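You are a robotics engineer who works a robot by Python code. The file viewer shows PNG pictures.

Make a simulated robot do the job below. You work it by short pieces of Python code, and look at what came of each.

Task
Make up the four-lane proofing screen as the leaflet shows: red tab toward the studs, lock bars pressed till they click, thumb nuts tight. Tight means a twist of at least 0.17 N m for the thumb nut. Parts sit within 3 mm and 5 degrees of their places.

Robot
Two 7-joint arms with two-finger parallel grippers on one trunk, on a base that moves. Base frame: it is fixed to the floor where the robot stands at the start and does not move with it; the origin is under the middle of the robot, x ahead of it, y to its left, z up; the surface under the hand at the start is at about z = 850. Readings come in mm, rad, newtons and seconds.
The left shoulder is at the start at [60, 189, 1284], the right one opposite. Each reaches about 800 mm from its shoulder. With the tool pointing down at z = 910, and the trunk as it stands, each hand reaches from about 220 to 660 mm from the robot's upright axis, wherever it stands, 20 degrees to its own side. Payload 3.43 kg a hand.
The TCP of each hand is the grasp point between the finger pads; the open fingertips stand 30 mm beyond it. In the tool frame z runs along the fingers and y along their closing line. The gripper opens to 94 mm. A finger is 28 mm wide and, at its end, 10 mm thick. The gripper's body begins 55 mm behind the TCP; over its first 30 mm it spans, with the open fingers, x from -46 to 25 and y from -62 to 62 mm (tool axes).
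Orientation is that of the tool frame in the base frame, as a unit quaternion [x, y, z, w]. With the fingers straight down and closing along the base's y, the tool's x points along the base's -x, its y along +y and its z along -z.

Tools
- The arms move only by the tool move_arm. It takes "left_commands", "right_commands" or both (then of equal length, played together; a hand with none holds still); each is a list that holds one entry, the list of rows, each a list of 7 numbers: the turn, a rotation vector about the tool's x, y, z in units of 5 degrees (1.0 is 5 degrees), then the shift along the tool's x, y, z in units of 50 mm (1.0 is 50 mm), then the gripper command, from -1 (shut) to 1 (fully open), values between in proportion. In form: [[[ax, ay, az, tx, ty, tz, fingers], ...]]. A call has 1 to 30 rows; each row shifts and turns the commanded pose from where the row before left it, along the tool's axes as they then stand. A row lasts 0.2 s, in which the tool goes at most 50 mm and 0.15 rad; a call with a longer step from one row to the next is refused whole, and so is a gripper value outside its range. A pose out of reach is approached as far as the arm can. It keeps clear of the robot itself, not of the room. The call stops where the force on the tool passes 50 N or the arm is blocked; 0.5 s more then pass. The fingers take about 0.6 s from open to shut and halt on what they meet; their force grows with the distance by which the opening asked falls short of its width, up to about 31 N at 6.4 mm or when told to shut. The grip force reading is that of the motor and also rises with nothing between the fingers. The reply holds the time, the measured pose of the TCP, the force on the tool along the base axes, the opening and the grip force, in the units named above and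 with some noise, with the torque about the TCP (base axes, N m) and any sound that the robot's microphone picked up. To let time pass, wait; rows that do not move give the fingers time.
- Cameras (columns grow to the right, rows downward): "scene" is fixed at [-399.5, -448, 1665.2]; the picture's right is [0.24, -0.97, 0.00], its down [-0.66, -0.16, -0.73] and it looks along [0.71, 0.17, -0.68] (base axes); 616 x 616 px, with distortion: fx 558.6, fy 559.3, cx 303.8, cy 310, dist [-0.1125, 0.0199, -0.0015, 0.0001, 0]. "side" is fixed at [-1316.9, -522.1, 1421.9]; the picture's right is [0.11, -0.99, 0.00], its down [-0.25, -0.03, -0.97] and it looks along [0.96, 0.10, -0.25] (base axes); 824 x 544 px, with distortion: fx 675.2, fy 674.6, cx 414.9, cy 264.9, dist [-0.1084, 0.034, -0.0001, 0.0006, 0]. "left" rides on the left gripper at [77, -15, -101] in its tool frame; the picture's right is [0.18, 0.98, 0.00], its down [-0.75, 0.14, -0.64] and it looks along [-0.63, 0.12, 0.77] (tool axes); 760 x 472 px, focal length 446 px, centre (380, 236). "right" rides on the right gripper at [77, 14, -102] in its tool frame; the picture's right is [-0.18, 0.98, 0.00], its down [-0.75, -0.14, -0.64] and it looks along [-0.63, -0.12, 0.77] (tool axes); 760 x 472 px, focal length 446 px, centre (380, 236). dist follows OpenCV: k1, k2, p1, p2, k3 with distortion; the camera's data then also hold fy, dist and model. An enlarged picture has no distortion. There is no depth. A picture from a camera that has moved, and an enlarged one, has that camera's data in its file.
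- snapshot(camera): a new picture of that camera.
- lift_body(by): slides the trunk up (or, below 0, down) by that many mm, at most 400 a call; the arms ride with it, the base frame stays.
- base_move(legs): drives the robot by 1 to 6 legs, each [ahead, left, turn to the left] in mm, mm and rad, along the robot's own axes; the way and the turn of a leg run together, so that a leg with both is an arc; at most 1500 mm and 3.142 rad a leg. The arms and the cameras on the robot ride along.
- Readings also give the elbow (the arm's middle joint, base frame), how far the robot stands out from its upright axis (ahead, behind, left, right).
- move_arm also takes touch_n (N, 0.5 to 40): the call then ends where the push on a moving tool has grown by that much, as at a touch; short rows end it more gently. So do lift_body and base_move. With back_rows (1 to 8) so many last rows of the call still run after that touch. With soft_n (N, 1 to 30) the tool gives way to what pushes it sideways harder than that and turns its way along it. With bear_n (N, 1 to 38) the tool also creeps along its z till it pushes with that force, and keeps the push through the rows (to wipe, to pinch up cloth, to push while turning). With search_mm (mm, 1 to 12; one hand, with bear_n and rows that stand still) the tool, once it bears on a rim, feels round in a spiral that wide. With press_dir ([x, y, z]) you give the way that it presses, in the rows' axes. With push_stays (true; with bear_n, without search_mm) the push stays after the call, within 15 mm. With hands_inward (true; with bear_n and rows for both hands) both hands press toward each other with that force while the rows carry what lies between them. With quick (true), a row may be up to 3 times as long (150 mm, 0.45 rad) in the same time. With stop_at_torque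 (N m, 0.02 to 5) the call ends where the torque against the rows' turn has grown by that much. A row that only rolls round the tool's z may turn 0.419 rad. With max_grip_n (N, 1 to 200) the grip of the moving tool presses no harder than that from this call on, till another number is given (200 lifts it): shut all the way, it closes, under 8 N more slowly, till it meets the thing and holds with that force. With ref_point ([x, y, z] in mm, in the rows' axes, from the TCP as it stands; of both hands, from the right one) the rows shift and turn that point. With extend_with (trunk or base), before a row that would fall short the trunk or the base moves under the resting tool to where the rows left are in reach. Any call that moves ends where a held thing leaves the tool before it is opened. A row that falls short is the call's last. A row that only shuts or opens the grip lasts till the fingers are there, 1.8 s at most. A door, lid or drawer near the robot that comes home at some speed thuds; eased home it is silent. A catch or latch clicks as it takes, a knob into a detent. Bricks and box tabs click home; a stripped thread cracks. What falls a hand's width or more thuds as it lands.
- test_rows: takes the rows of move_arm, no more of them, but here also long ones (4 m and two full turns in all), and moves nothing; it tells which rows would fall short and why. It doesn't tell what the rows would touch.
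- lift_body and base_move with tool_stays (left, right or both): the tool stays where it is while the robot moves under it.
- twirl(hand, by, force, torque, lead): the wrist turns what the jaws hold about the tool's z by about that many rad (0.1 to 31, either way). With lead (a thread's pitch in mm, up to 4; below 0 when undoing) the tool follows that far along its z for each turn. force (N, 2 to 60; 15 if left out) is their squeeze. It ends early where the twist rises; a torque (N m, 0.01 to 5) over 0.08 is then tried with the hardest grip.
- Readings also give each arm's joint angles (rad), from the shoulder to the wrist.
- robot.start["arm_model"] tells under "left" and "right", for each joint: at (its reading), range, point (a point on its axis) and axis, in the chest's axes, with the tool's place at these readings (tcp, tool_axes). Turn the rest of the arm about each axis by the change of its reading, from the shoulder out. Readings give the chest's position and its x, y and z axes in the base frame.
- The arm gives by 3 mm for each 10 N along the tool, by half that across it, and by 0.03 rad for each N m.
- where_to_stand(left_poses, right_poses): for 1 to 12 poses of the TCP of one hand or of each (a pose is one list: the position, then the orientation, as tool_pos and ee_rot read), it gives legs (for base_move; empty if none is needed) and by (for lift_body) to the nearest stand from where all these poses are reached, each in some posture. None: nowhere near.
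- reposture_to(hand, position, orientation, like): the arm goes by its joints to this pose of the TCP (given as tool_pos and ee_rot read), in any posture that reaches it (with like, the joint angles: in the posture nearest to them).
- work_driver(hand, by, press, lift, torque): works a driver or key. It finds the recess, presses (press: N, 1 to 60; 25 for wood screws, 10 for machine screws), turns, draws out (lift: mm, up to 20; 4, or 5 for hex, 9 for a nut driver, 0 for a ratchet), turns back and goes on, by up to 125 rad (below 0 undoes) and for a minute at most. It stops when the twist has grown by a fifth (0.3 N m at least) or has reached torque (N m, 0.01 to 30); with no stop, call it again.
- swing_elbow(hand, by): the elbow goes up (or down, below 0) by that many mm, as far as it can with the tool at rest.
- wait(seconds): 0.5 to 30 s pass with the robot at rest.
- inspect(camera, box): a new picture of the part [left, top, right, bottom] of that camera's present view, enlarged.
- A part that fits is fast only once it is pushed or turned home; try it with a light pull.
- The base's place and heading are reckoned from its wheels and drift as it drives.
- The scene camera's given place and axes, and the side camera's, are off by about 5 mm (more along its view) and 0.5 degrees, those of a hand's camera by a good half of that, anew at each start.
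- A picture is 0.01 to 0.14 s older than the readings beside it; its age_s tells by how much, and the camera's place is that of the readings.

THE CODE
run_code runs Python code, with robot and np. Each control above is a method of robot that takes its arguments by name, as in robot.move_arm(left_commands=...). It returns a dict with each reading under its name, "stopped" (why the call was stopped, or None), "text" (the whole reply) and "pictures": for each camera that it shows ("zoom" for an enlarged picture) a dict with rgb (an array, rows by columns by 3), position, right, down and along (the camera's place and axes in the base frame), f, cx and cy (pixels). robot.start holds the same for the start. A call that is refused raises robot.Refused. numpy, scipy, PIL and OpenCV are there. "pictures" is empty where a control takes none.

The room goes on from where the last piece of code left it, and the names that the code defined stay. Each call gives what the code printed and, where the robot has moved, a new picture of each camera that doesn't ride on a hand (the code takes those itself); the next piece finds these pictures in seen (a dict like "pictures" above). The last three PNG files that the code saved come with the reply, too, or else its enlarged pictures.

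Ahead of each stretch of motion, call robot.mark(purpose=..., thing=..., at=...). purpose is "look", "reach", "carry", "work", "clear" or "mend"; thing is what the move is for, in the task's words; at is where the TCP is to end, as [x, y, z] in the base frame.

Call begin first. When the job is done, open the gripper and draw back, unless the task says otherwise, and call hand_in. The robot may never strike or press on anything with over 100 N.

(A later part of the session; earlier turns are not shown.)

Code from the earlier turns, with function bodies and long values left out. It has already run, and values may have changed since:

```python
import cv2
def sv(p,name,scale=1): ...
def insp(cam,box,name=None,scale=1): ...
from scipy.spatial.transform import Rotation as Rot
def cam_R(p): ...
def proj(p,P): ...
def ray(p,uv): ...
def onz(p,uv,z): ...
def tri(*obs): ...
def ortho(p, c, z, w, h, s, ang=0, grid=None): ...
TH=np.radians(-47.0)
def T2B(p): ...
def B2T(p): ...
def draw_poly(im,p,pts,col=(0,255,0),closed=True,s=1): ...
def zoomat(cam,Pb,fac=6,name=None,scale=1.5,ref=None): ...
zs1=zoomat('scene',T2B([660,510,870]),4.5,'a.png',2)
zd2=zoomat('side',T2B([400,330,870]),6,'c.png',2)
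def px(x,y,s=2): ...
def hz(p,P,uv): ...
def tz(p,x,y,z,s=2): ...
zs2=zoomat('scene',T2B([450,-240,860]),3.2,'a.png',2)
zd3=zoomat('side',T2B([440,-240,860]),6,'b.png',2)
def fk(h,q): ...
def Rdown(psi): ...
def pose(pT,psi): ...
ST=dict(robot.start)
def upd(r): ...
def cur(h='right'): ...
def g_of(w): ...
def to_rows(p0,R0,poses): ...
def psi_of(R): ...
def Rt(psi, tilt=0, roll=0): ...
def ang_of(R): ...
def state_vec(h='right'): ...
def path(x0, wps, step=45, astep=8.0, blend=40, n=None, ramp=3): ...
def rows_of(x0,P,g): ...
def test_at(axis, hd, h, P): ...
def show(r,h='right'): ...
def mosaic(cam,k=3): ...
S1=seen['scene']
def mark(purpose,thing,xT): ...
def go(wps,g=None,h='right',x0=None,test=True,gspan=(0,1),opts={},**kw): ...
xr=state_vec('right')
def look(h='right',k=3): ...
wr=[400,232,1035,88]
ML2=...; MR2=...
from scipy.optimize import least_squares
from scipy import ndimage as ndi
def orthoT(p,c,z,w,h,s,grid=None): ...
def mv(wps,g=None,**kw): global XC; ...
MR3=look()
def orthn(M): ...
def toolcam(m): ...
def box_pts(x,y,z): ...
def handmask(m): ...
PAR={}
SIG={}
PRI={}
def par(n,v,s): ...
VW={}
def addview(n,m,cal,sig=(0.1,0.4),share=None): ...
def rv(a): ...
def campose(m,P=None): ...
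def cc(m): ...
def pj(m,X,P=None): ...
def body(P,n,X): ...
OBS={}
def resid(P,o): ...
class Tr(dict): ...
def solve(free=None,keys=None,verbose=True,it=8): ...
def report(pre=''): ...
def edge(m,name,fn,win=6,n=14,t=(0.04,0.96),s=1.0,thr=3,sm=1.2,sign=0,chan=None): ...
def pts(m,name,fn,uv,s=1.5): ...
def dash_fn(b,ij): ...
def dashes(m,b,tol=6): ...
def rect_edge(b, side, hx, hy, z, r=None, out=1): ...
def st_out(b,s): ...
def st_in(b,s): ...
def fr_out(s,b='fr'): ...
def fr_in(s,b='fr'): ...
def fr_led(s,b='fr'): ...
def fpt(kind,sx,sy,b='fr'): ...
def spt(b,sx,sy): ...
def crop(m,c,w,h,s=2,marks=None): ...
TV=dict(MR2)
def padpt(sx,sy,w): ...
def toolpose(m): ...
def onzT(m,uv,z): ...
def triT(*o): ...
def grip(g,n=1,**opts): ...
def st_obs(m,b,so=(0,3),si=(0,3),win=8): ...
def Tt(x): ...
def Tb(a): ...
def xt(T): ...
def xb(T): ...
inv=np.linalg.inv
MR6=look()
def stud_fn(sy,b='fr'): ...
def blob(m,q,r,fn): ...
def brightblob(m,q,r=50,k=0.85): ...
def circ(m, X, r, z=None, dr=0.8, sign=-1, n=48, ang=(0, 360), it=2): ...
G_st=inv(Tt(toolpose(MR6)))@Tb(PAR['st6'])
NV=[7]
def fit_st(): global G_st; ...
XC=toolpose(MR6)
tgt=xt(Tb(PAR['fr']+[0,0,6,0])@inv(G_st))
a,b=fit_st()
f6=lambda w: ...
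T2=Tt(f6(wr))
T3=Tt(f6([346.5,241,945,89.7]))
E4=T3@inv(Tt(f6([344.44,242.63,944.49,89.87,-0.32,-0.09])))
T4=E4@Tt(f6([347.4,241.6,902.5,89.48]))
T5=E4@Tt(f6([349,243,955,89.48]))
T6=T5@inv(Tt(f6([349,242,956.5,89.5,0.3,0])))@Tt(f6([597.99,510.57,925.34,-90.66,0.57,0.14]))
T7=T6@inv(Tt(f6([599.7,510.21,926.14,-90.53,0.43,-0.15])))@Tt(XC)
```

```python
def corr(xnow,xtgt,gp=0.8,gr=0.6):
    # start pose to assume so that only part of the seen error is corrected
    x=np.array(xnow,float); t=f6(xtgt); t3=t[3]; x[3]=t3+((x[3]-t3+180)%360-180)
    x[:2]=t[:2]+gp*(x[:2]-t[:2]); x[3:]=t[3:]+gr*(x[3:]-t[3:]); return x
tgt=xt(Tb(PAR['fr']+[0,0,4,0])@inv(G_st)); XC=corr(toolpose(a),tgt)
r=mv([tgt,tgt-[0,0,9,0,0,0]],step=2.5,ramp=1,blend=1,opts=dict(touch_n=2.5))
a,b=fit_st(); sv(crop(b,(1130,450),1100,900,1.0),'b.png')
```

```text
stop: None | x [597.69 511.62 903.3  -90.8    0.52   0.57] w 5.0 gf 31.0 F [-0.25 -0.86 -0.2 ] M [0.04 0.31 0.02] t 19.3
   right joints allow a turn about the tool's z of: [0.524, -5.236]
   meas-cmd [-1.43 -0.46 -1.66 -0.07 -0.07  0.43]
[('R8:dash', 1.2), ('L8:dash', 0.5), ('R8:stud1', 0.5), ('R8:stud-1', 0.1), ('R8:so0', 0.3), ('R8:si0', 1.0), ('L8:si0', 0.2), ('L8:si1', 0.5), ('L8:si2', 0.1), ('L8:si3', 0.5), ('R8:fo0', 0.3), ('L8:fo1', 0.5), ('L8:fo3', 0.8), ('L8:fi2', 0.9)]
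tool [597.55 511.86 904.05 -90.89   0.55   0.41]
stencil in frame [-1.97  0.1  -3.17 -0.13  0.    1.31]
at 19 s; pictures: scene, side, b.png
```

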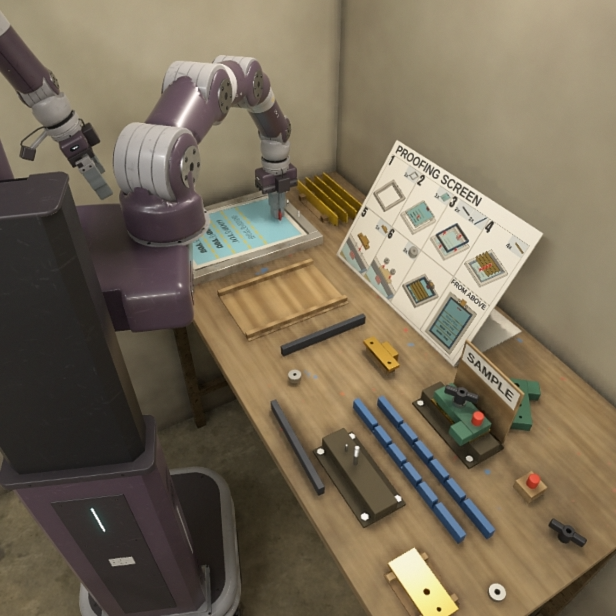

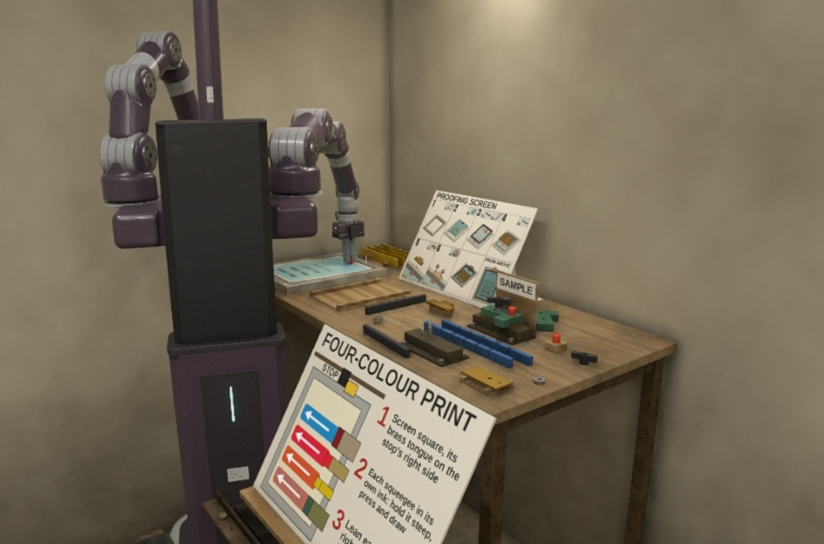

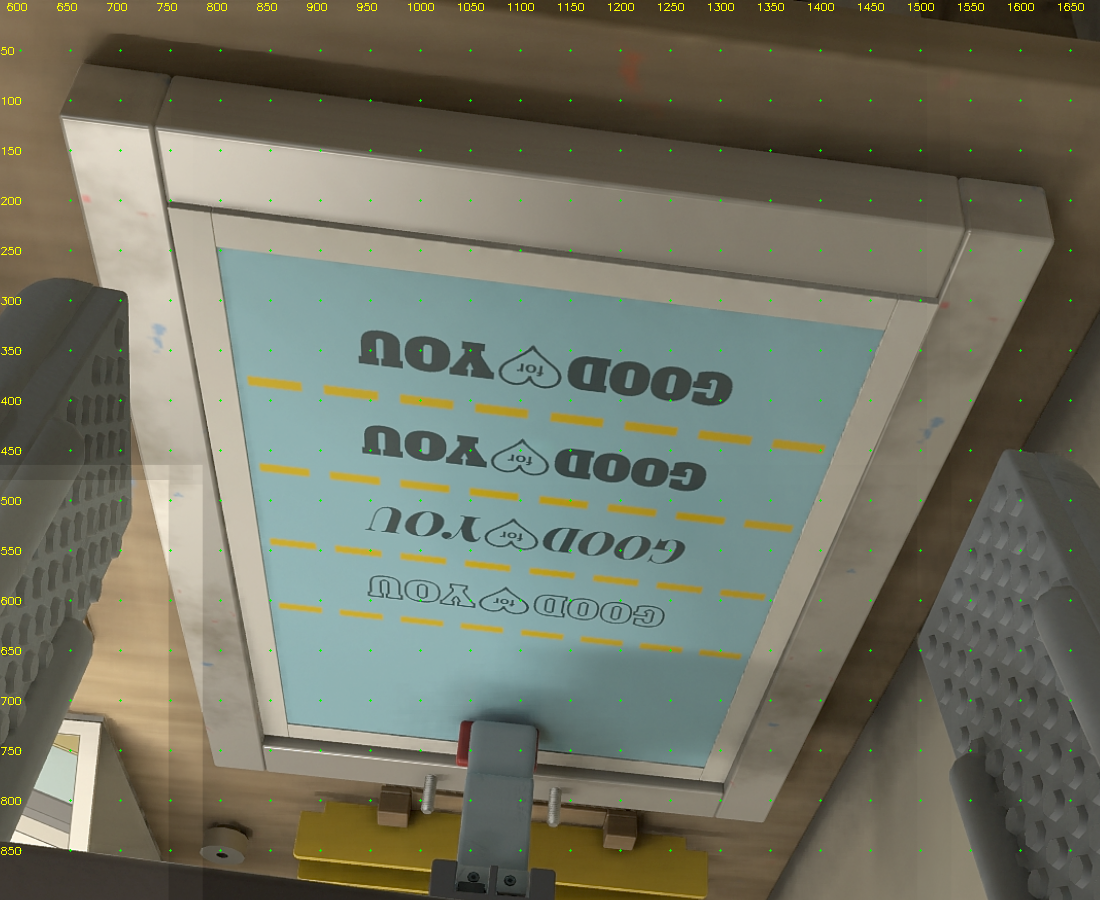

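```python
r=mv([XC+[1.8,0,0,0,0,0]],step=1,ramp=1,opts=dict(touch_n=3))
a,b=fit_st(); sv(crop(b,(1130,450),1100,900,0.8),'b.png')
for n in ('R6','R7','R8','R9'): print(VW[n]['q']*1000)
print(ST['chest position'],ST['chest axes'])
```

```text
stop: None | x [597.58 510.91 904.1  -90.8    0.62   0.61] w 5.0 gf 30.0 F [0.35 0.22 1.1 ] M [0.16 0.35 0.06] t 20.2
   right joints allow a turn about the tool's z of: [0.524, -5.236]
   meas-cmd [-3.35 -1.17 -0.86 -0.07  0.03  0.47]
[('R9:dash', 0.9), ('L9:dash', 0.2), ('R9:stud1', 0.5), ('R9:stud-1', 1.0), ('R9:so0', 0.8), ('R9:si0', 1.0), ('L9:si0', 0.1), ('L9:si1', 0.2), ('L9:si2', 0.2), ('L9:si3', 0.2), ('R9:fo0', 0.5), ('L9:fo1', 0.2), ('L9:fo3', 0.5), ('L9:fi2', 0.1)]
tool [599.32 512.21 904.11 -90.8    0.61   0.63]
stencil in frame [-0.33  0.26 -2.49 -0.04  0.01  1.61]
[ 447. 1196.  335.  895.  -12.  717. 2356.]
[ 447. 1244.  318.  857.   -5.  737. 2360.]
[ 445. 1276.  314.  836.    0.  726. 2354.]
[ 447. 1286.  307.  827.    0.  733. 2351.]
[143.2, 89.3, 1282.6] [[0.923, 0.3849, -0.0018], [-0.3849, 0.923, 0.0011], [0.0021, -0.0004, 1.0]]
at 20 s; pictures: scene, side, b.png
```

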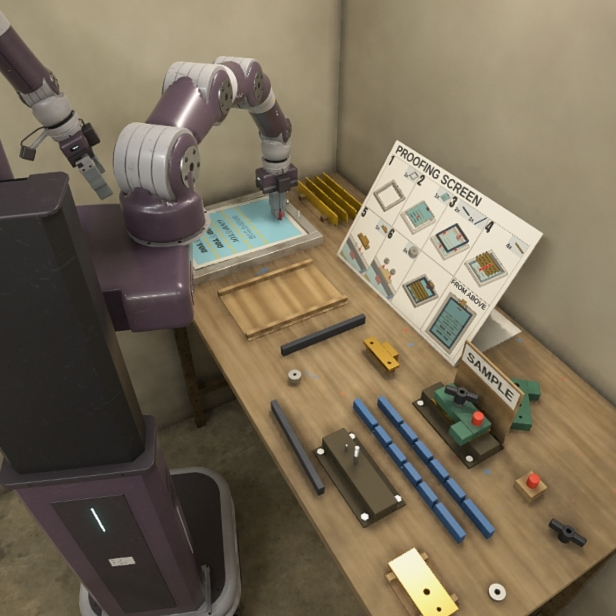

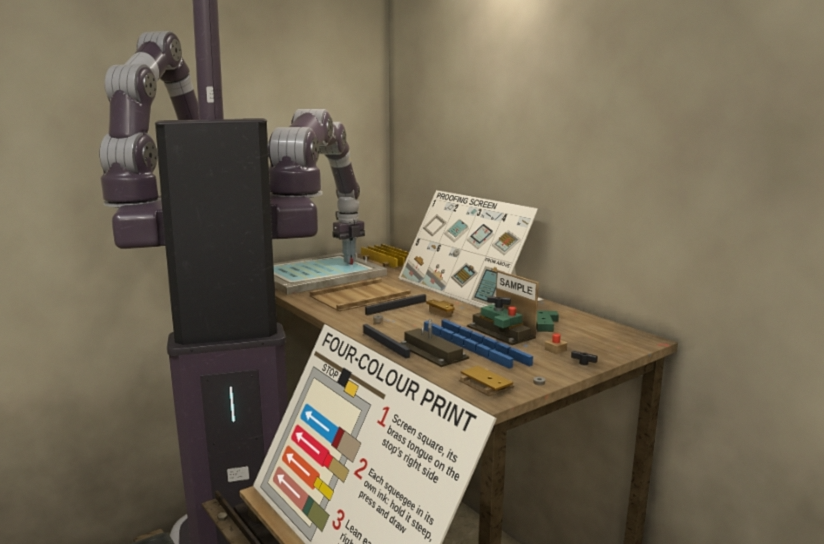

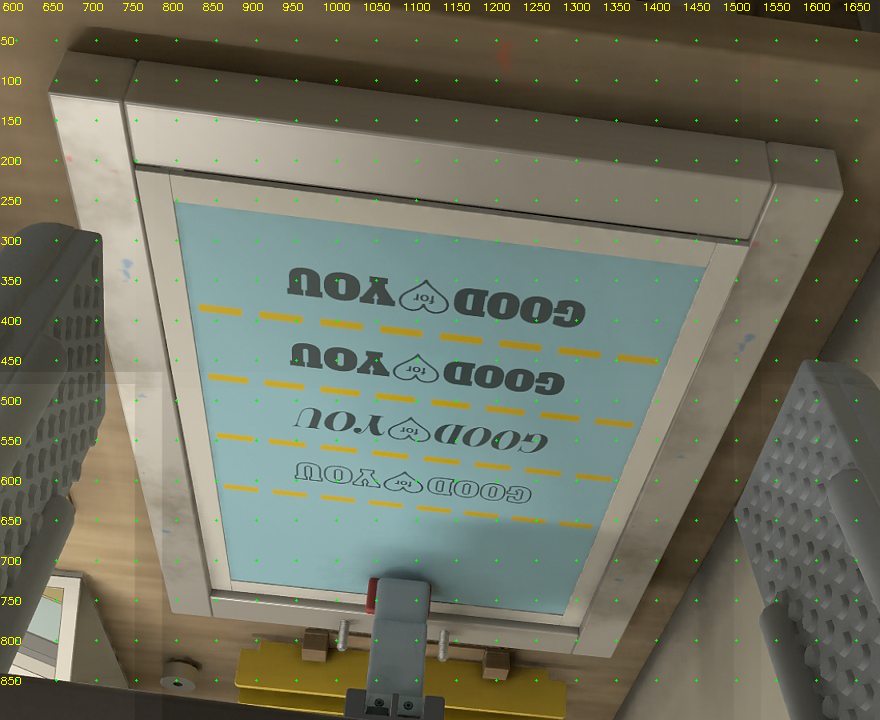

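```python
def hz_(m,XT,fac=6,name=None,scale=1.5):
    q=pj(m,XT)/3; W,H=760,472; w,h=W/fac,H/fac
    l=int(np.clip(q[0]-w/2,0,W-w)); t=int(np.clip(q[1]-h/2,0,H-h))
    return insp(m['hand'],[l,t,int(l+w),int(t+h)],name,scale)
hz_(b,fpt('i',-1,1)(PAR),6,'a.png'); hz_(b,fpt('i',-1,-1)(PAR),6,'b.png'); hz_(b,body(PAR,'fr',[150,0,0]),4,'c.png',2)
```

```text
at 20 s; pictures: a.png, b.png, c.png
```

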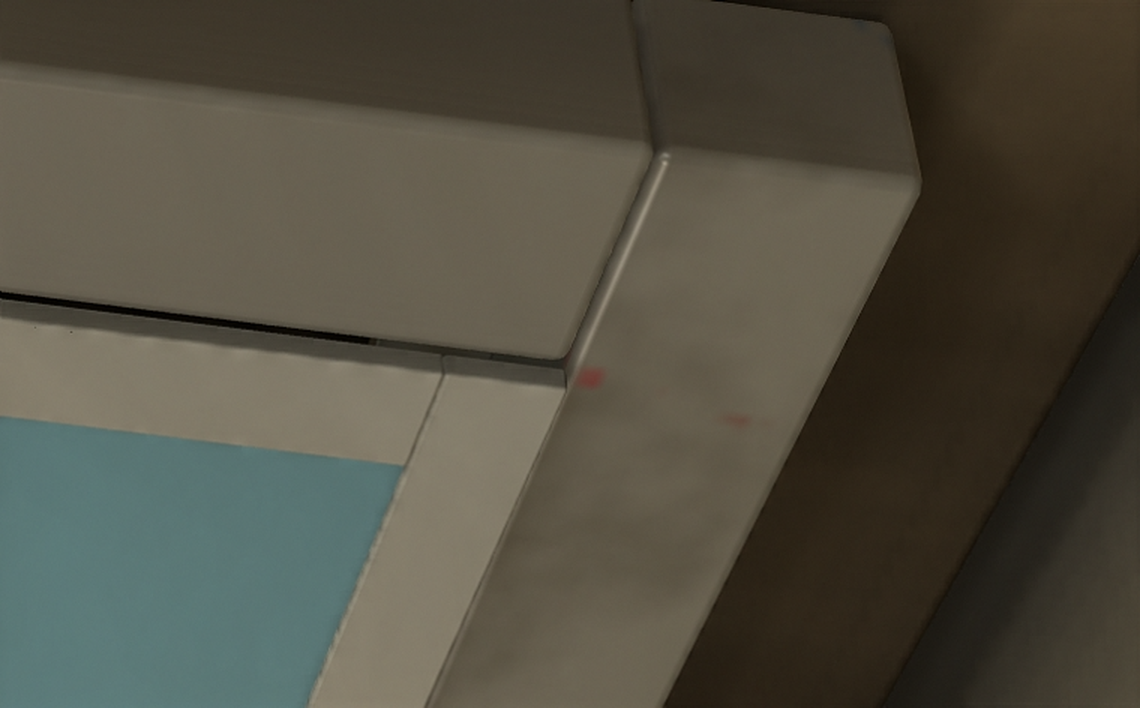

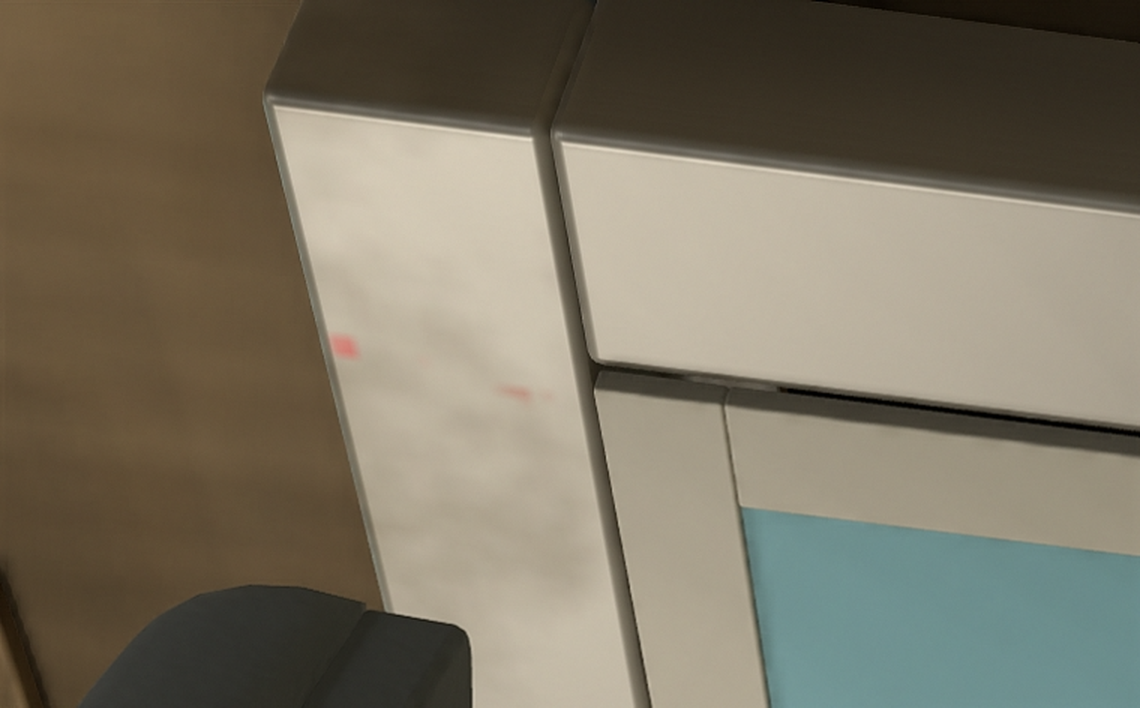

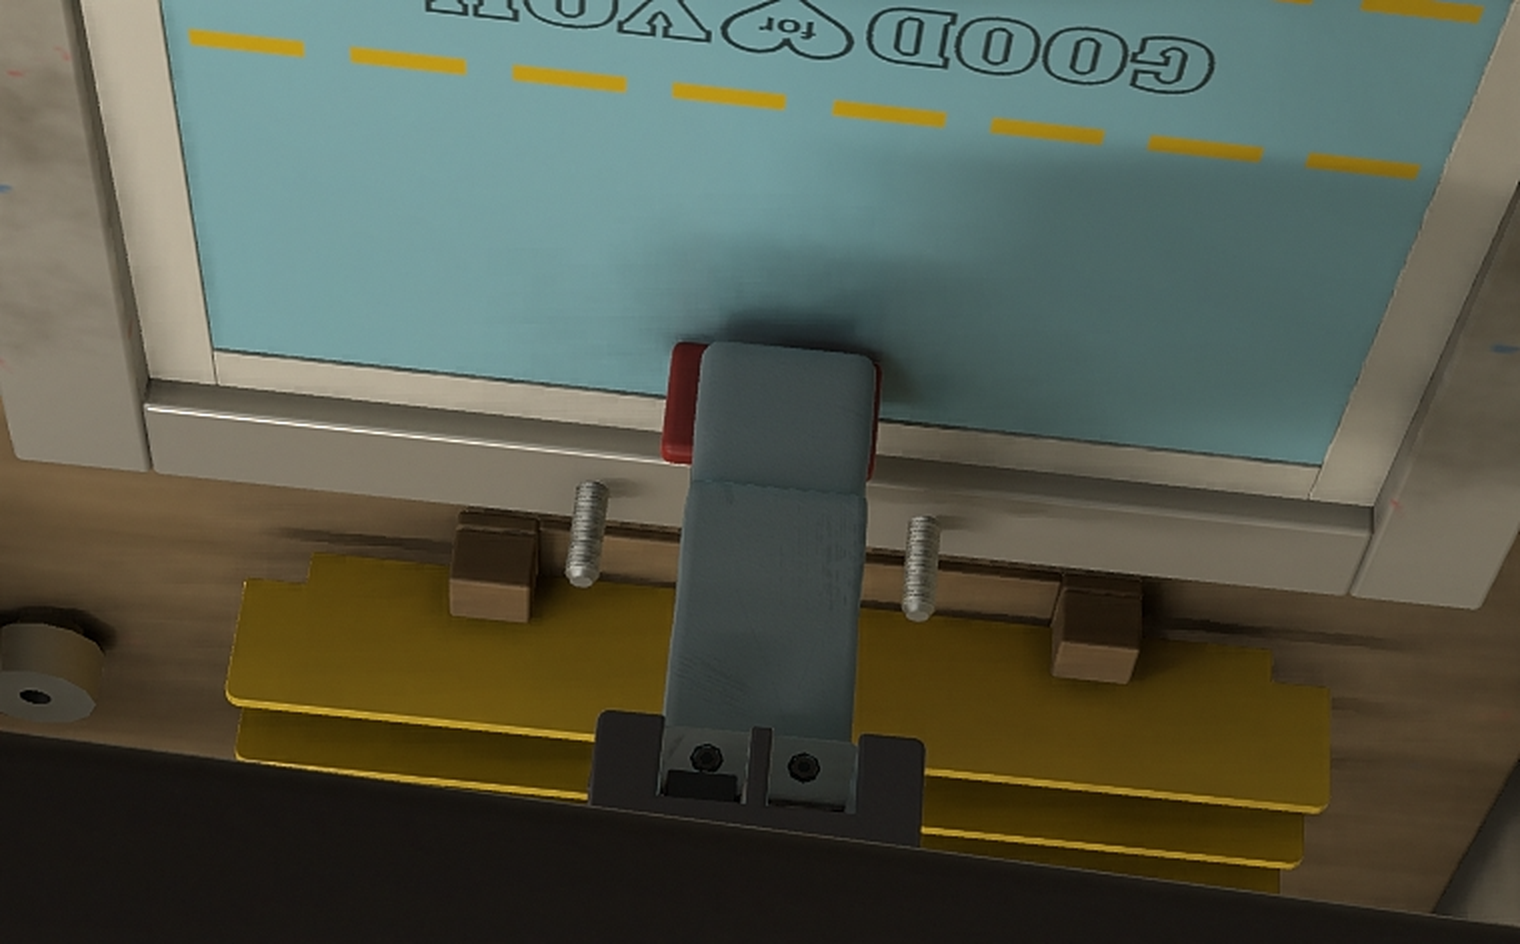

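```python
r=mv([XC+[0.1,-0.7,0,0.05,0,0]],step=0.5,ramp=1,opts=dict(touch_n=3))
a,b=fit_st(); sv(crop(b,(1130,450),1100,900,0.8),'b.png')
```

```text
stop: None | x [599.97 511.28 904.6  -90.8    0.55  -0.16] w 5.0 gf 31.2 F [-0.85  0.11 -0.6 ] M [-0.05 -0.04  0.09] t 21.0
   right joints allow a turn about the tool's z of: [0.524, -5.236]
   meas-cmd [-1.06 -0.11 -0.36 -0.13 -0.04 -0.3 ]
[('R10:dash', 0.8), ('L10:dash', 0.2), ('R10:stud1', 0.6), ('R10:stud-1', 1.1), ('R10:so0', 1.5), ('R10:si0', 1.0), ('L10:si0', 0.1), ('L10:si1', 0.2), ('L10:si2', 0.2), ('L10:si3', 0.2), ('R10:fo0', 0.5), ('L10:fo1', 0.2), ('L10:fo3', 0.4), ('L10:fi2', 1.0)]
tool [600.05 511.85 904.47 -90.86   0.6   -0.03]
stencil in frame [ 0.89 -0.09 -4.89 -0.1   0.03  0.36]
at 21 s; pictures: scene, side, b.png
```

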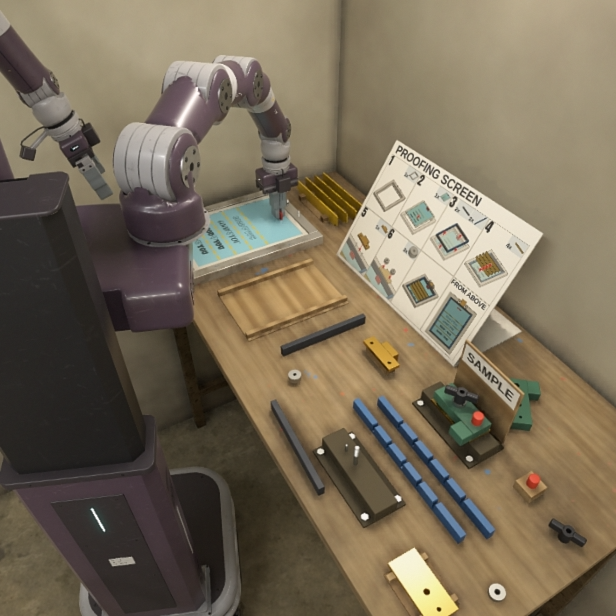

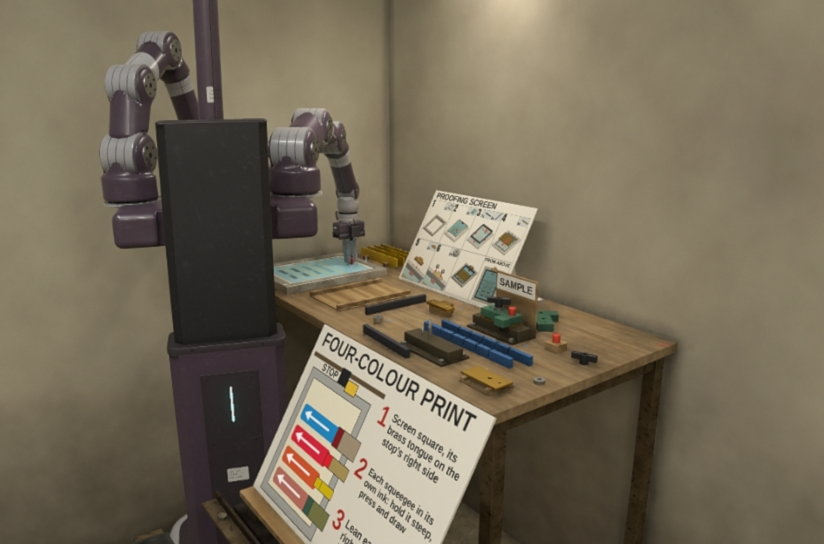

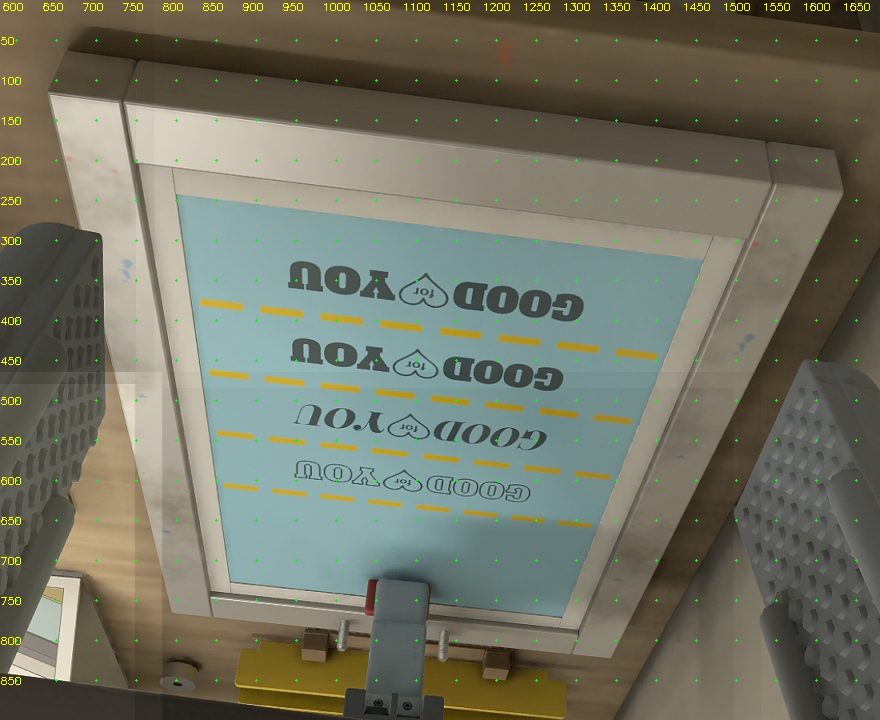

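```python
r=mv([XC+[-0.5,0,-3,0.03,0,0],XC+[-0.5,0,-17,0.03,0,-0.1]],step=2,ramp=1,blend=1,opts=dict(touch_n=4))
a,b=fit_st(); sv(crop(b,(1130,450),1100,900,0.8),'b.png')
```

```text
stop: stopped in row 9 (right hand): the force on the tool changed by as much as was asked; the commanded pose now lies on the row's line, as far along as the tool got | x [599.39 511.54 890.7  -90.65   0.55  -0.16] w 5.0 gf 31.0 F [ 0.51 -0.34 -0.5 ] M [-0.03 -0.06  0.12] t 23.4
   right joints allow a turn about the tool's z of: [0.524, -5.236] / stopped in row 9 (right hand): the force on the tool changed by as much as was asked; the commanded pose now lies on the row's line, as far along as the tool got
   meas-cmd [-1.13  0.16  2.74 -0.01 -0.04 -0.2 ]
[('R11:dash', 0.7), ('L11:dash', 0.3), ('R11:stud1', 0.8), ('R11:stud-1', 1.3), ('R11:so0', 0.2), ('R11:si0', 0.5), ('L11:si0', 0.2), ('L11:si1', 0.2), ('L11:si2', 1.1), ('L11:si3', 0.2), ('R11:fo0', 0.4), ('L11:fo1', 0.2), ('L11:fo3', 0.5), ('L11:fi2', 0.6)]
tool [600.25 512.55 890.41 -90.79   0.63   0.03]
stencil in frame [  1.21   0.5  -19.26   0.03  -0.02   0.1 ]
at 23 s; pictures: scene, side, b.png
```

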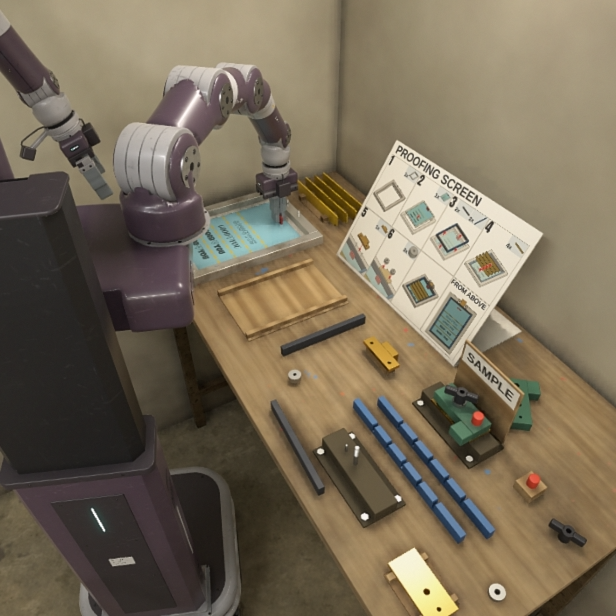

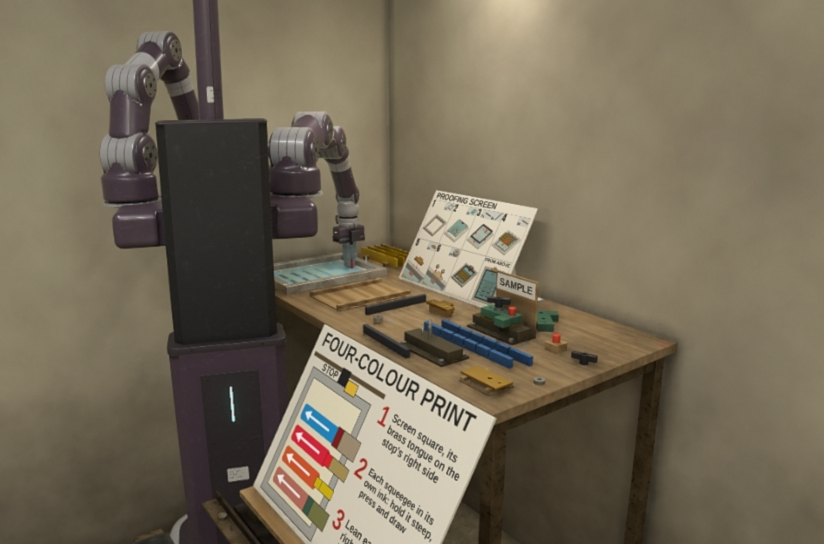

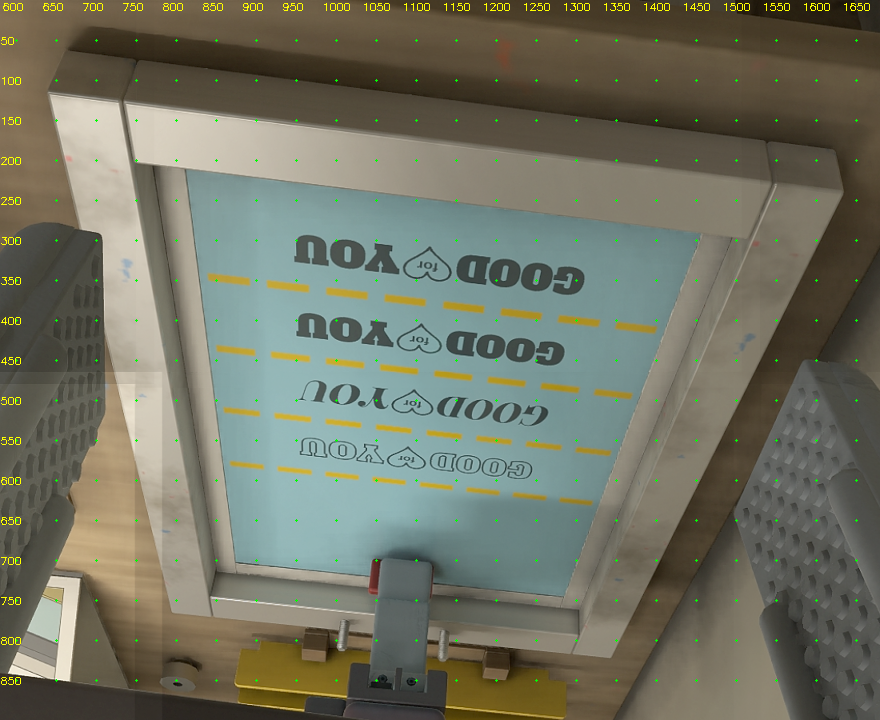

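```python
for q in ((1247,160),(1590,91)): print('wall foot',onzT(MR2,px(*q,.7),0))
for q in ((1150,225),(1590,152)): print('wall foot',onzT(MR3,px(*q,.7),0))
for q in ((1253,80),(935,650)): print('table edge',onzT(ML2,px(*q,.7),851))
ct,Rc=campose(TV)
def toolray(q): return ct,np.array([(q[0]-TV['cx'])/TV['f'],(q[1]-TV['cy'])/TV['f'],1])@Rc
for q in ((165,745),(1465,578)):
    o,d=toolray(px(*q,.7)); print('rail corner',o+d*(-55-o[2])/d[2])
par('CS',np.zeros(6),[.6]*3+[7,7,10]); par('CD',np.zeros(6),[.6]*3+[8,8,10])
addview('S1',zs1,'CS',sig=(.001,.01)); addview('D2',zd2,'CD',sig=(.001,.01))
for k,sx,sy,q in (('o',1,1,(404,479)),('i',1,1,(371,538)),('i',1,-1,(722,896)),('o',1,-1,(840,917))): pts(zs1,'p%s%d%d'%(k,sx,sy),fpt(k,sx,sy),px(*q),1)
pts(zs1,'s1',stud_fn(1),px(525,592),1); pts(zs1,'s2',stud_fn(-1),px(621,689),1); pts(zs1,'st',spt('st0',-1,-1),px(778,1019),1)
for k,sx,sy,q in (('o',1,1,(1053,149)),('i',1,1,(1024,181)),('i',1,-1,(1447,337)),('o',1,-1,(1574,343)),('o',-1,-1,(373,564)),('i',-1,-1,(412,526))): pts(zd2,'p%s%d%d'%(k,sx,sy),fpt(k,sx,sy),px(*q),1)
for sx,sy,q in ((-1,-1,(1521,402)),(1,-1,(482,599)),(1,1,(944,836))): pts(zd2,'st%d%d'%(sx,sy),spt('st0',sx,sy),px(*q),1)
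def undist(p,q,m): o,d=ray(p,q); return proj(m,o+1000*d)
for sx,sy,q in ((1,1,(240.3,348)),(-1,1,(365.5,299))): pts(zs1,'st%d%d'%(sx,sy),spt('st0',sx,sy),undist(S1,q,zs1),3)
addview('S2',zs2,'CS',share='v_S1'); addview('D3',zd3,'CD',share='v_D2')
par('blD',[298.6,11,20.5,42.0],[0.7,1,1,0.05])
par('bl1',[443,-238,872,90],[20,20,1.5,3]); par('bl2',[485,-255,872,90],[20,20,1.5,3])
def bpt(b,sx,sy,D='blD',sz=0): return lambda P: body(P,b,[sx*P[D][0]/2,sy*P[D][1]/2,-sz*P[D][2]])
for m,L in ((zs2,[('bl1',1,1,279,249),('bl1',1,-1,311,234),('bl1',-1,1,959,1128),('bl1',-1,-1,998,1108),('bl2',1,1,430,235),('bl2',1,-1,462,219),('bl2',-1,1,1146,1103),('bl2',-1,-1,1184,1083)]),
            (zd3,[('bl1',1,1,333,283),('bl1',1,-1,374,272),('bl1',-1,1,1362,740),('bl1',-1,-1,1407,726),('bl2',1,1,545,265),('bl2',1,-1,585,254),('bl2',-1,1,1606,714)])):
    for bn,sx,sy,x_,y_ in L: pts(m,'%s%d%d'%(bn,sx,sy),bpt(bn,sx,sy),px(x_,y_),1)
pts(zd3,'b1b',bpt('bl1',-1,1,sz=1),px(1360,852),1); pts(zs2,'b1b',bpt('bl1',-1,1,sz=1),px(948,1168),1); pts(zd3,'b2b',bpt('bl2',-1,1,sz=1),px(1602,826),1)
solve(free=['CS','CD','bl1','bl2','blD'])
z=zoomat('side',T2B([600,512,1000]),4,'a.png',1.5)
```

```text
wall foot [-61.57 691.37   0.  ]
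wall foot [-445.49  697.38    0.  ]
wall foot [  6.32 691.74   0.  ]
wall foot [-472.48  697.77    0.  ]
table edge [279.04 681.32 851.  ]
table edge [837.4  679.12 851.  ]
rail corner [ 23.12 -47.55 -55.  ]
rail corner [ 23.22  47.54 -55.  ]
CS [-0.45  0.01 -0.45 -1.79 -5.39 -1.18] +- [0.11 0.18 0.18 3.79 2.72 2.23]
CD [-0.06 -0.26 -0.04 -5.78 -0.39 -4.03] +- [0.05 0.05 0.07 2.02 1.86 2.61]
bl1 [ 441.68 -238.86  872.48   89.29] +- [1.15 1.27 0.74 0.11]
bl2 [ 483.91 -256.28  872.36   89.49] +- [1.21 1.26 0.74 0.12]
blD [298.93  10.87  21.08  42.  ] +- [0.48 0.27 0.32 0.05]
at 23 s; pictures: a.png
```

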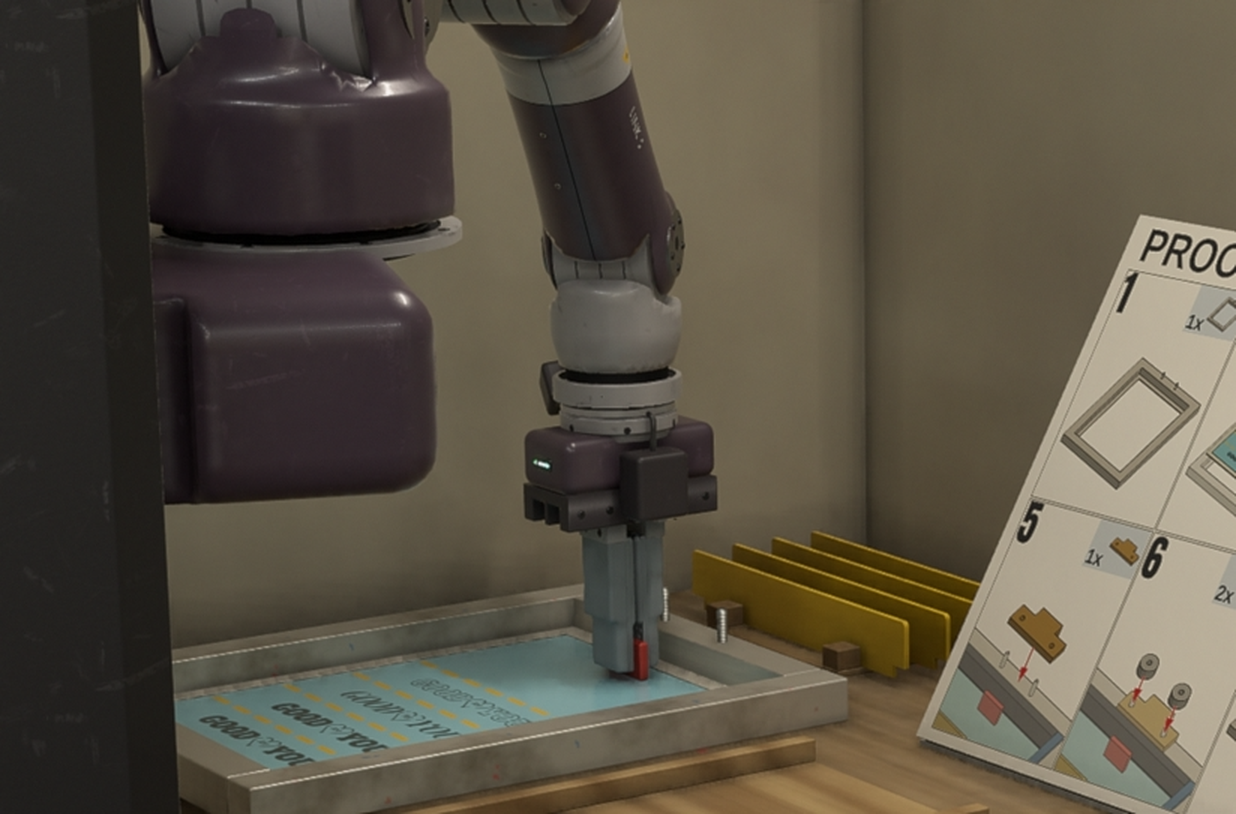

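```python
XC=toolpose(a)
mark('clear','stencil with the red tab',[600,512,960])
r=grip(g_of(18))
mark('reach','first blue lock bar',[441.7,-238.9,897])
r=mv([[600,512,985,-90.7],[441.7,-238.9,995,-90.7],[441.7,-238.9,940,-90.7]],g=g_of(34),gspan=(0.3,0.6),blend=45)
def rlook(sig=(0.1,0.7)):
    k=NV[0]; NV[0]+=1; m=look(); addview('R%d'%k,m,'CR',sig=sig); return m
def llook():
    k=NV[0]; NV[0]+=1; m=look('left'); addview('L%d'%k,m,'CL',sig=(0.1,0.7)); return m
a=rlook(); sv(a,'a.png',0.7); b=llook(); print(a['name'],b['name'])
```

```text
stop: None | x [600.16 511.78 890.   -90.55   0.62  -0.01] w 17.9 gf 0.1 F [ 0.29 -0.27  0.1 ] M [0.03 0.   0.03] t 24.0
   right joints allow a turn about the tool's z of: [0.524, -5.236]
Traceback (most recent call last):
  File "code37", line 6, in <module>
    r=mv([[600,512,985,-90.7],[441.7,-238.9,995,-90.7],[441.7,-238.9,940,-90.7]],g=g_of(34),gspan=(0.3,0.6),blend=45)
  File "code19", line 5, in mv
    r=go(wps,g=g,x0=XC,**kw)
  File "code16", line 14, in go
    t=robot.test_rows(**{h+'_commands':[rows]})['text']; assert 'every row' in t,t
                                                                ^^^^^^^^^^^^^^^^
AssertionError: right hand would fall short: row 20, 21 (row 20: joint 1 at its end (1 is at the shoulder); short by 16.0 mm and 0.0 rad; no clear posture reaches the last pose from here; it does with the base 0.0 mm ahead and 100.0 to the left; it does with the tool turned by [0.192, 0.175, 0.0] rad about the base axes; with extend_with the robot looks for a place from which the rows are in reach)
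at 24 s; pictures: scene, side
```

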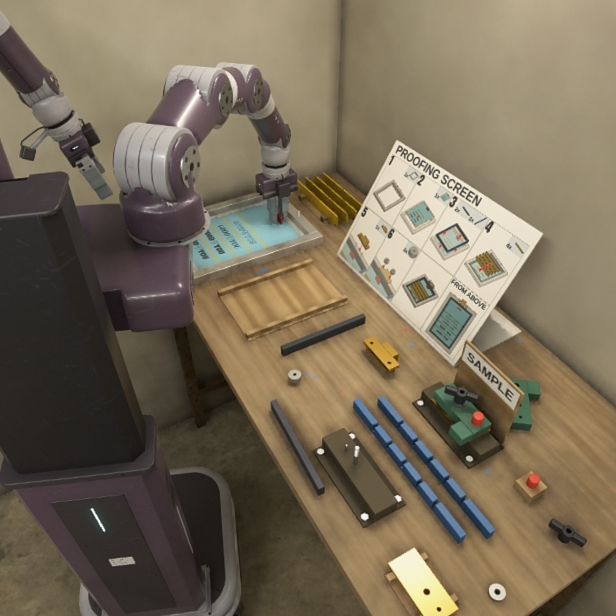

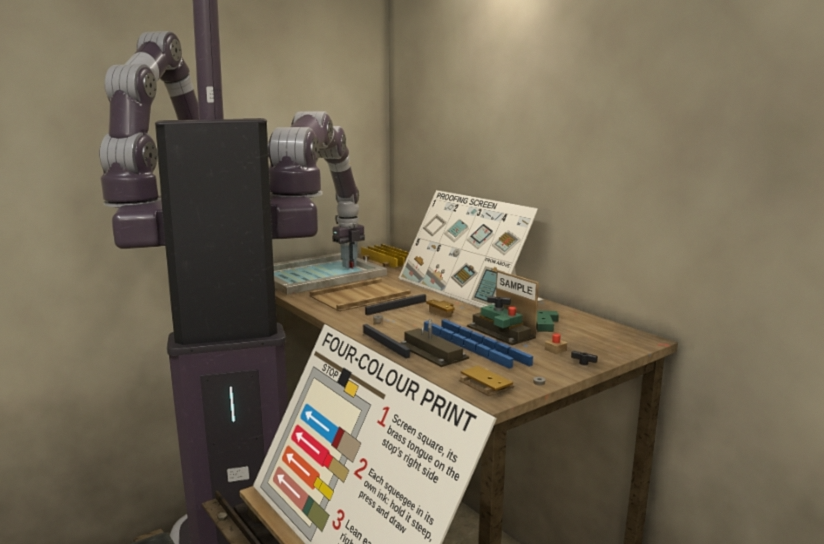

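```python
par('eoff',[0.5],[0.5])
def fr_flat(s,b='fr'): return rect_edge(b,s,lambda P:P['frD'][0]/2+P['frD'][2]-P['eoff'][0],lambda P:P['frD'][1]/2+P['frD'][2]-P['eoff'][0],lambda P:0)
for k in list(OBS):
    if k.endswith(':fo0') and k[0]=='R' and k!='R1:fo0': OBS[k]['fn']=fr_flat(0)
OBS.pop('L11:si2',None)
PRI['stud'][:]=[18.4,12]; SIG['stud'][:]=[1,0.05]
PRI['frD'][:]=[300,220,24,21,12,60,1.0]; SIG['frD'][:]=[0.4,0.4,0.05,1,1,0.03,0.3]; PRI['stD'][3]=42; SIG['stD'][3]=0.01
solve(verbose=['CR','CL','stD','fr','frD','stud','eoff','pad','v_T','bl1','bl2'],it=5)
for k in range(6,12): print(k,xb(inv(Tb(PAR['fr']))@Tb(PAR['st%d'%k])))
axA2=np.array([56,250.])
print(test_at(axA2,47,'left',np.array([state_vec('left')]))[:150])
way=[[450,300,990,-60],[450,0,990,-90],[442,-239,990,-90],[442,-239,895,-90],[484,-256,990,-90],[484,-256,895,-90],[303,-117,990,-95],[303,-117,895,-95],[450,0,990,-45],[490,100,895,0],[481,407,990,0],[481,615,990,0],[481,615,895,0],[335,512,990,-90],[335,512,895,-90],[624,510,990,-90],[624,510,895,-90]]
print(test_at(axA2,47,'right',np.array([f6(w) for w in way]))[:300])
```

```text
CR [-0.07 -0.07 -0.26 -2.06  0.28  4.72] +- [0.05 0.07 0.06 0.32 0.44 0.53]
CL [-0.03 -0.08  0.25  0.71  0.51  0.85] +- [0.05 0.07 0.06 0.62 0.66 0.52]
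stD [298.24 218.26  11.88  42.    24.34   0.96] +- [0.12 0.15 0.02 0.01 0.01 0.09]
fr [479.78 510.8  874.08  -0.64] +- [0.26 0.21 0.67 0.08]
frD [300.43 220.72  24.02  21.1   12.52  59.98   0.81] +- [0.19 0.19 0.05 0.59 0.36 0.03 0.24]
v_T [-0.01 -0.02  0.01  0.45 -0.2  -0.14] +- [0.06 0.06 0.06 0.25 0.32 0.37]
pad [13.84  0.67 29.98] +- [0.1  0.16 0.46]
stud [18.42 12.  ] +- [0.22 0.05]
bl1 [ 442.33 -238.46  872.47   89.33] +- [1.38 1.35 0.82 0.13]
bl2 [ 484.58 -255.84  872.33   89.54] +- [1.44 1.34 0.82 0.14]
eoff [1.07] +- [0.09]
6 [ 0.22 -2.14 16.12  0.27  0.09 -0.23]
7 [ 0.03 -0.13  7.13 -0.3  -0.18  0.46]
8 [-2.67  0.14 -2.64 -0.12 -0.04  1.43]
9 [-1.03  0.31 -1.97 -0.04 -0.03  1.74]
10 [ 0.18 -0.04 -4.37 -0.09 -0.01  0.49]
11 [  0.45   0.55 -18.77   0.04  -0.07   0.15]
every row is in reach
right hand would fall short: row 14, 15, 16 (row 14: the arm would meet the other arm; short by 107.0 mm and 0.82 rad; another posture of the arm reaches the last pose; with extend_with the robot looks for a place from which the rows are in reach)
at 24 s; pictures: scene, side
```

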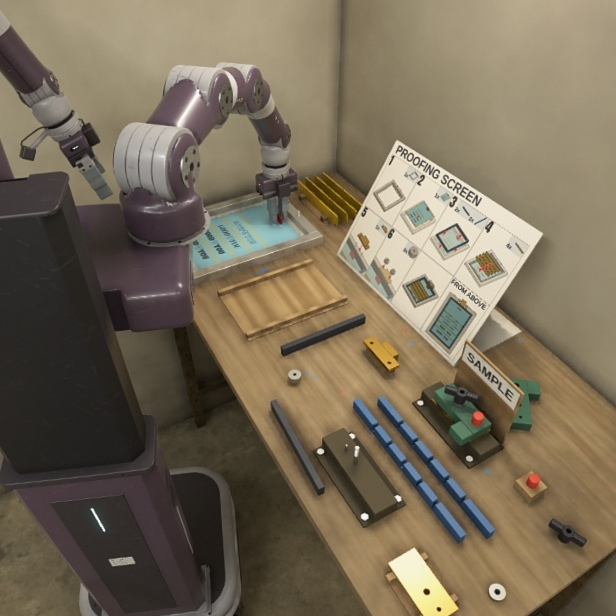

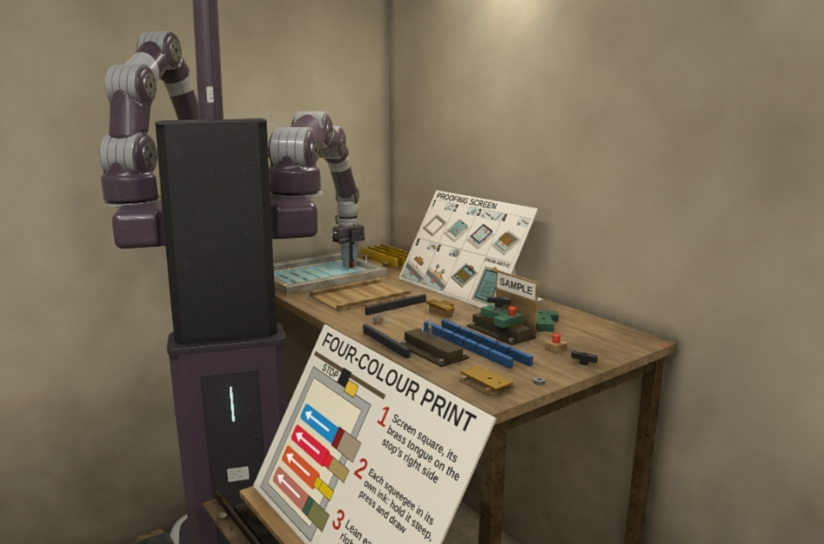

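```python
def base_pose():
    x,y,th=ST['robot x, y, heading']; return B2T([x,y,0]),np.degrees(th-TH)
def as_from(axis,hd,P):
    a0,h0=base_pose(); Rz=Rot.from_euler('z',h0-hd,degrees=True).as_matrix()
    return [np.r_[a0+Rz@(p[:3]-np.r_[axis,0]),p[3]+h0-hd,p[4],p[5]] for p in map(f6,P)]
def leg_to(axis,hd):
    a0,h0=base_pose(); th=np.radians(hd-h0)
    d=Rot.from_euler('z',-np.radians(h0)-th/2).as_matrix()[:2,:2]@(np.array(axis)-a0[:2])/np.sinc(th/2/np.pi)
    return [float(d[0]),float(d[1]),float(th)]
xl=state_vec('left')
t=robot.test_rows(right_commands=[rows_of(state_vec(),as_from(axA2,47,way),1)],left_commands=[rows_of(xl,as_from(axA2,47,[xl]*len(way)),1)])['text']; print(t)
pre=as_from(axA2,47,[[442,-238.5,1040,-90.7]])[0]; print(pre,leg_to(axA2,47))
if 'every row' in t:
    mark('reach','first blue lock bar',[442,-238.5,897])
    r=mv([[600,512,1000,-90.7],[560,100,1040,-75],pre],g=g_of(34),gspan=(0.3,0.7),blend=55)
    r=show(robot.base_move(legs=[leg_to(axA2,47)],tool_stays='left')); print(base_pose(),state_vec('left'))
    XC=state_vec()
    def rlook(sig=(0.1,0.7)):
        k=NV[0]; NV[0]+=1; m=look(); addview('R%d'%k,m,'CR',sig=sig); return m
    def llook():
        k=NV[0]; NV[0]+=1; m=look('left'); addview('L%d'%k,m,'CL',sig=(0.1,0.7)); return m
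    a=rlook(); sv(a,'a.png',0.7); b=llook(); sv(b,'b.png',0.5); print(a['name'],b['name'])
```

```text
every row is in reach
[ 575.55 -135.72 1040.    -68.01    0.      0.  ] [85.11358615693294, 22.904324233602352, -0.39599999999999996]
stop: None | x [ 575.15 -139.68 1038.5   -68.16   -0.22    0.13] w 34.3 gf 0.0 F [ 0.08 -0.35  0.5 ] M [ 0.02 -0.01  0.03] t 28.9
   right joints allow a turn about the tool's z of: [2.443, -3.491]
   meas-cmd [-0.4  -3.95 -1.5  -0.15 -0.22  0.13]
stop: None | x [ 445.85 -237.87 1037.5   -90.19   -0.34    0.24] w 34.3 gf 0.1 F [-0.35 -0.08 -0.3 ] M [-0.02  0.03 -0.02] t 32.8
(array([ 55.77, 248.67,   0.  ]), np.float64(47.68754935415699)) [ 179.23  512.29 1111.9    -4.64   18.12   -0.07]
R12 L13
at 33 s; pictures: scene, side, a.png, b.png
```

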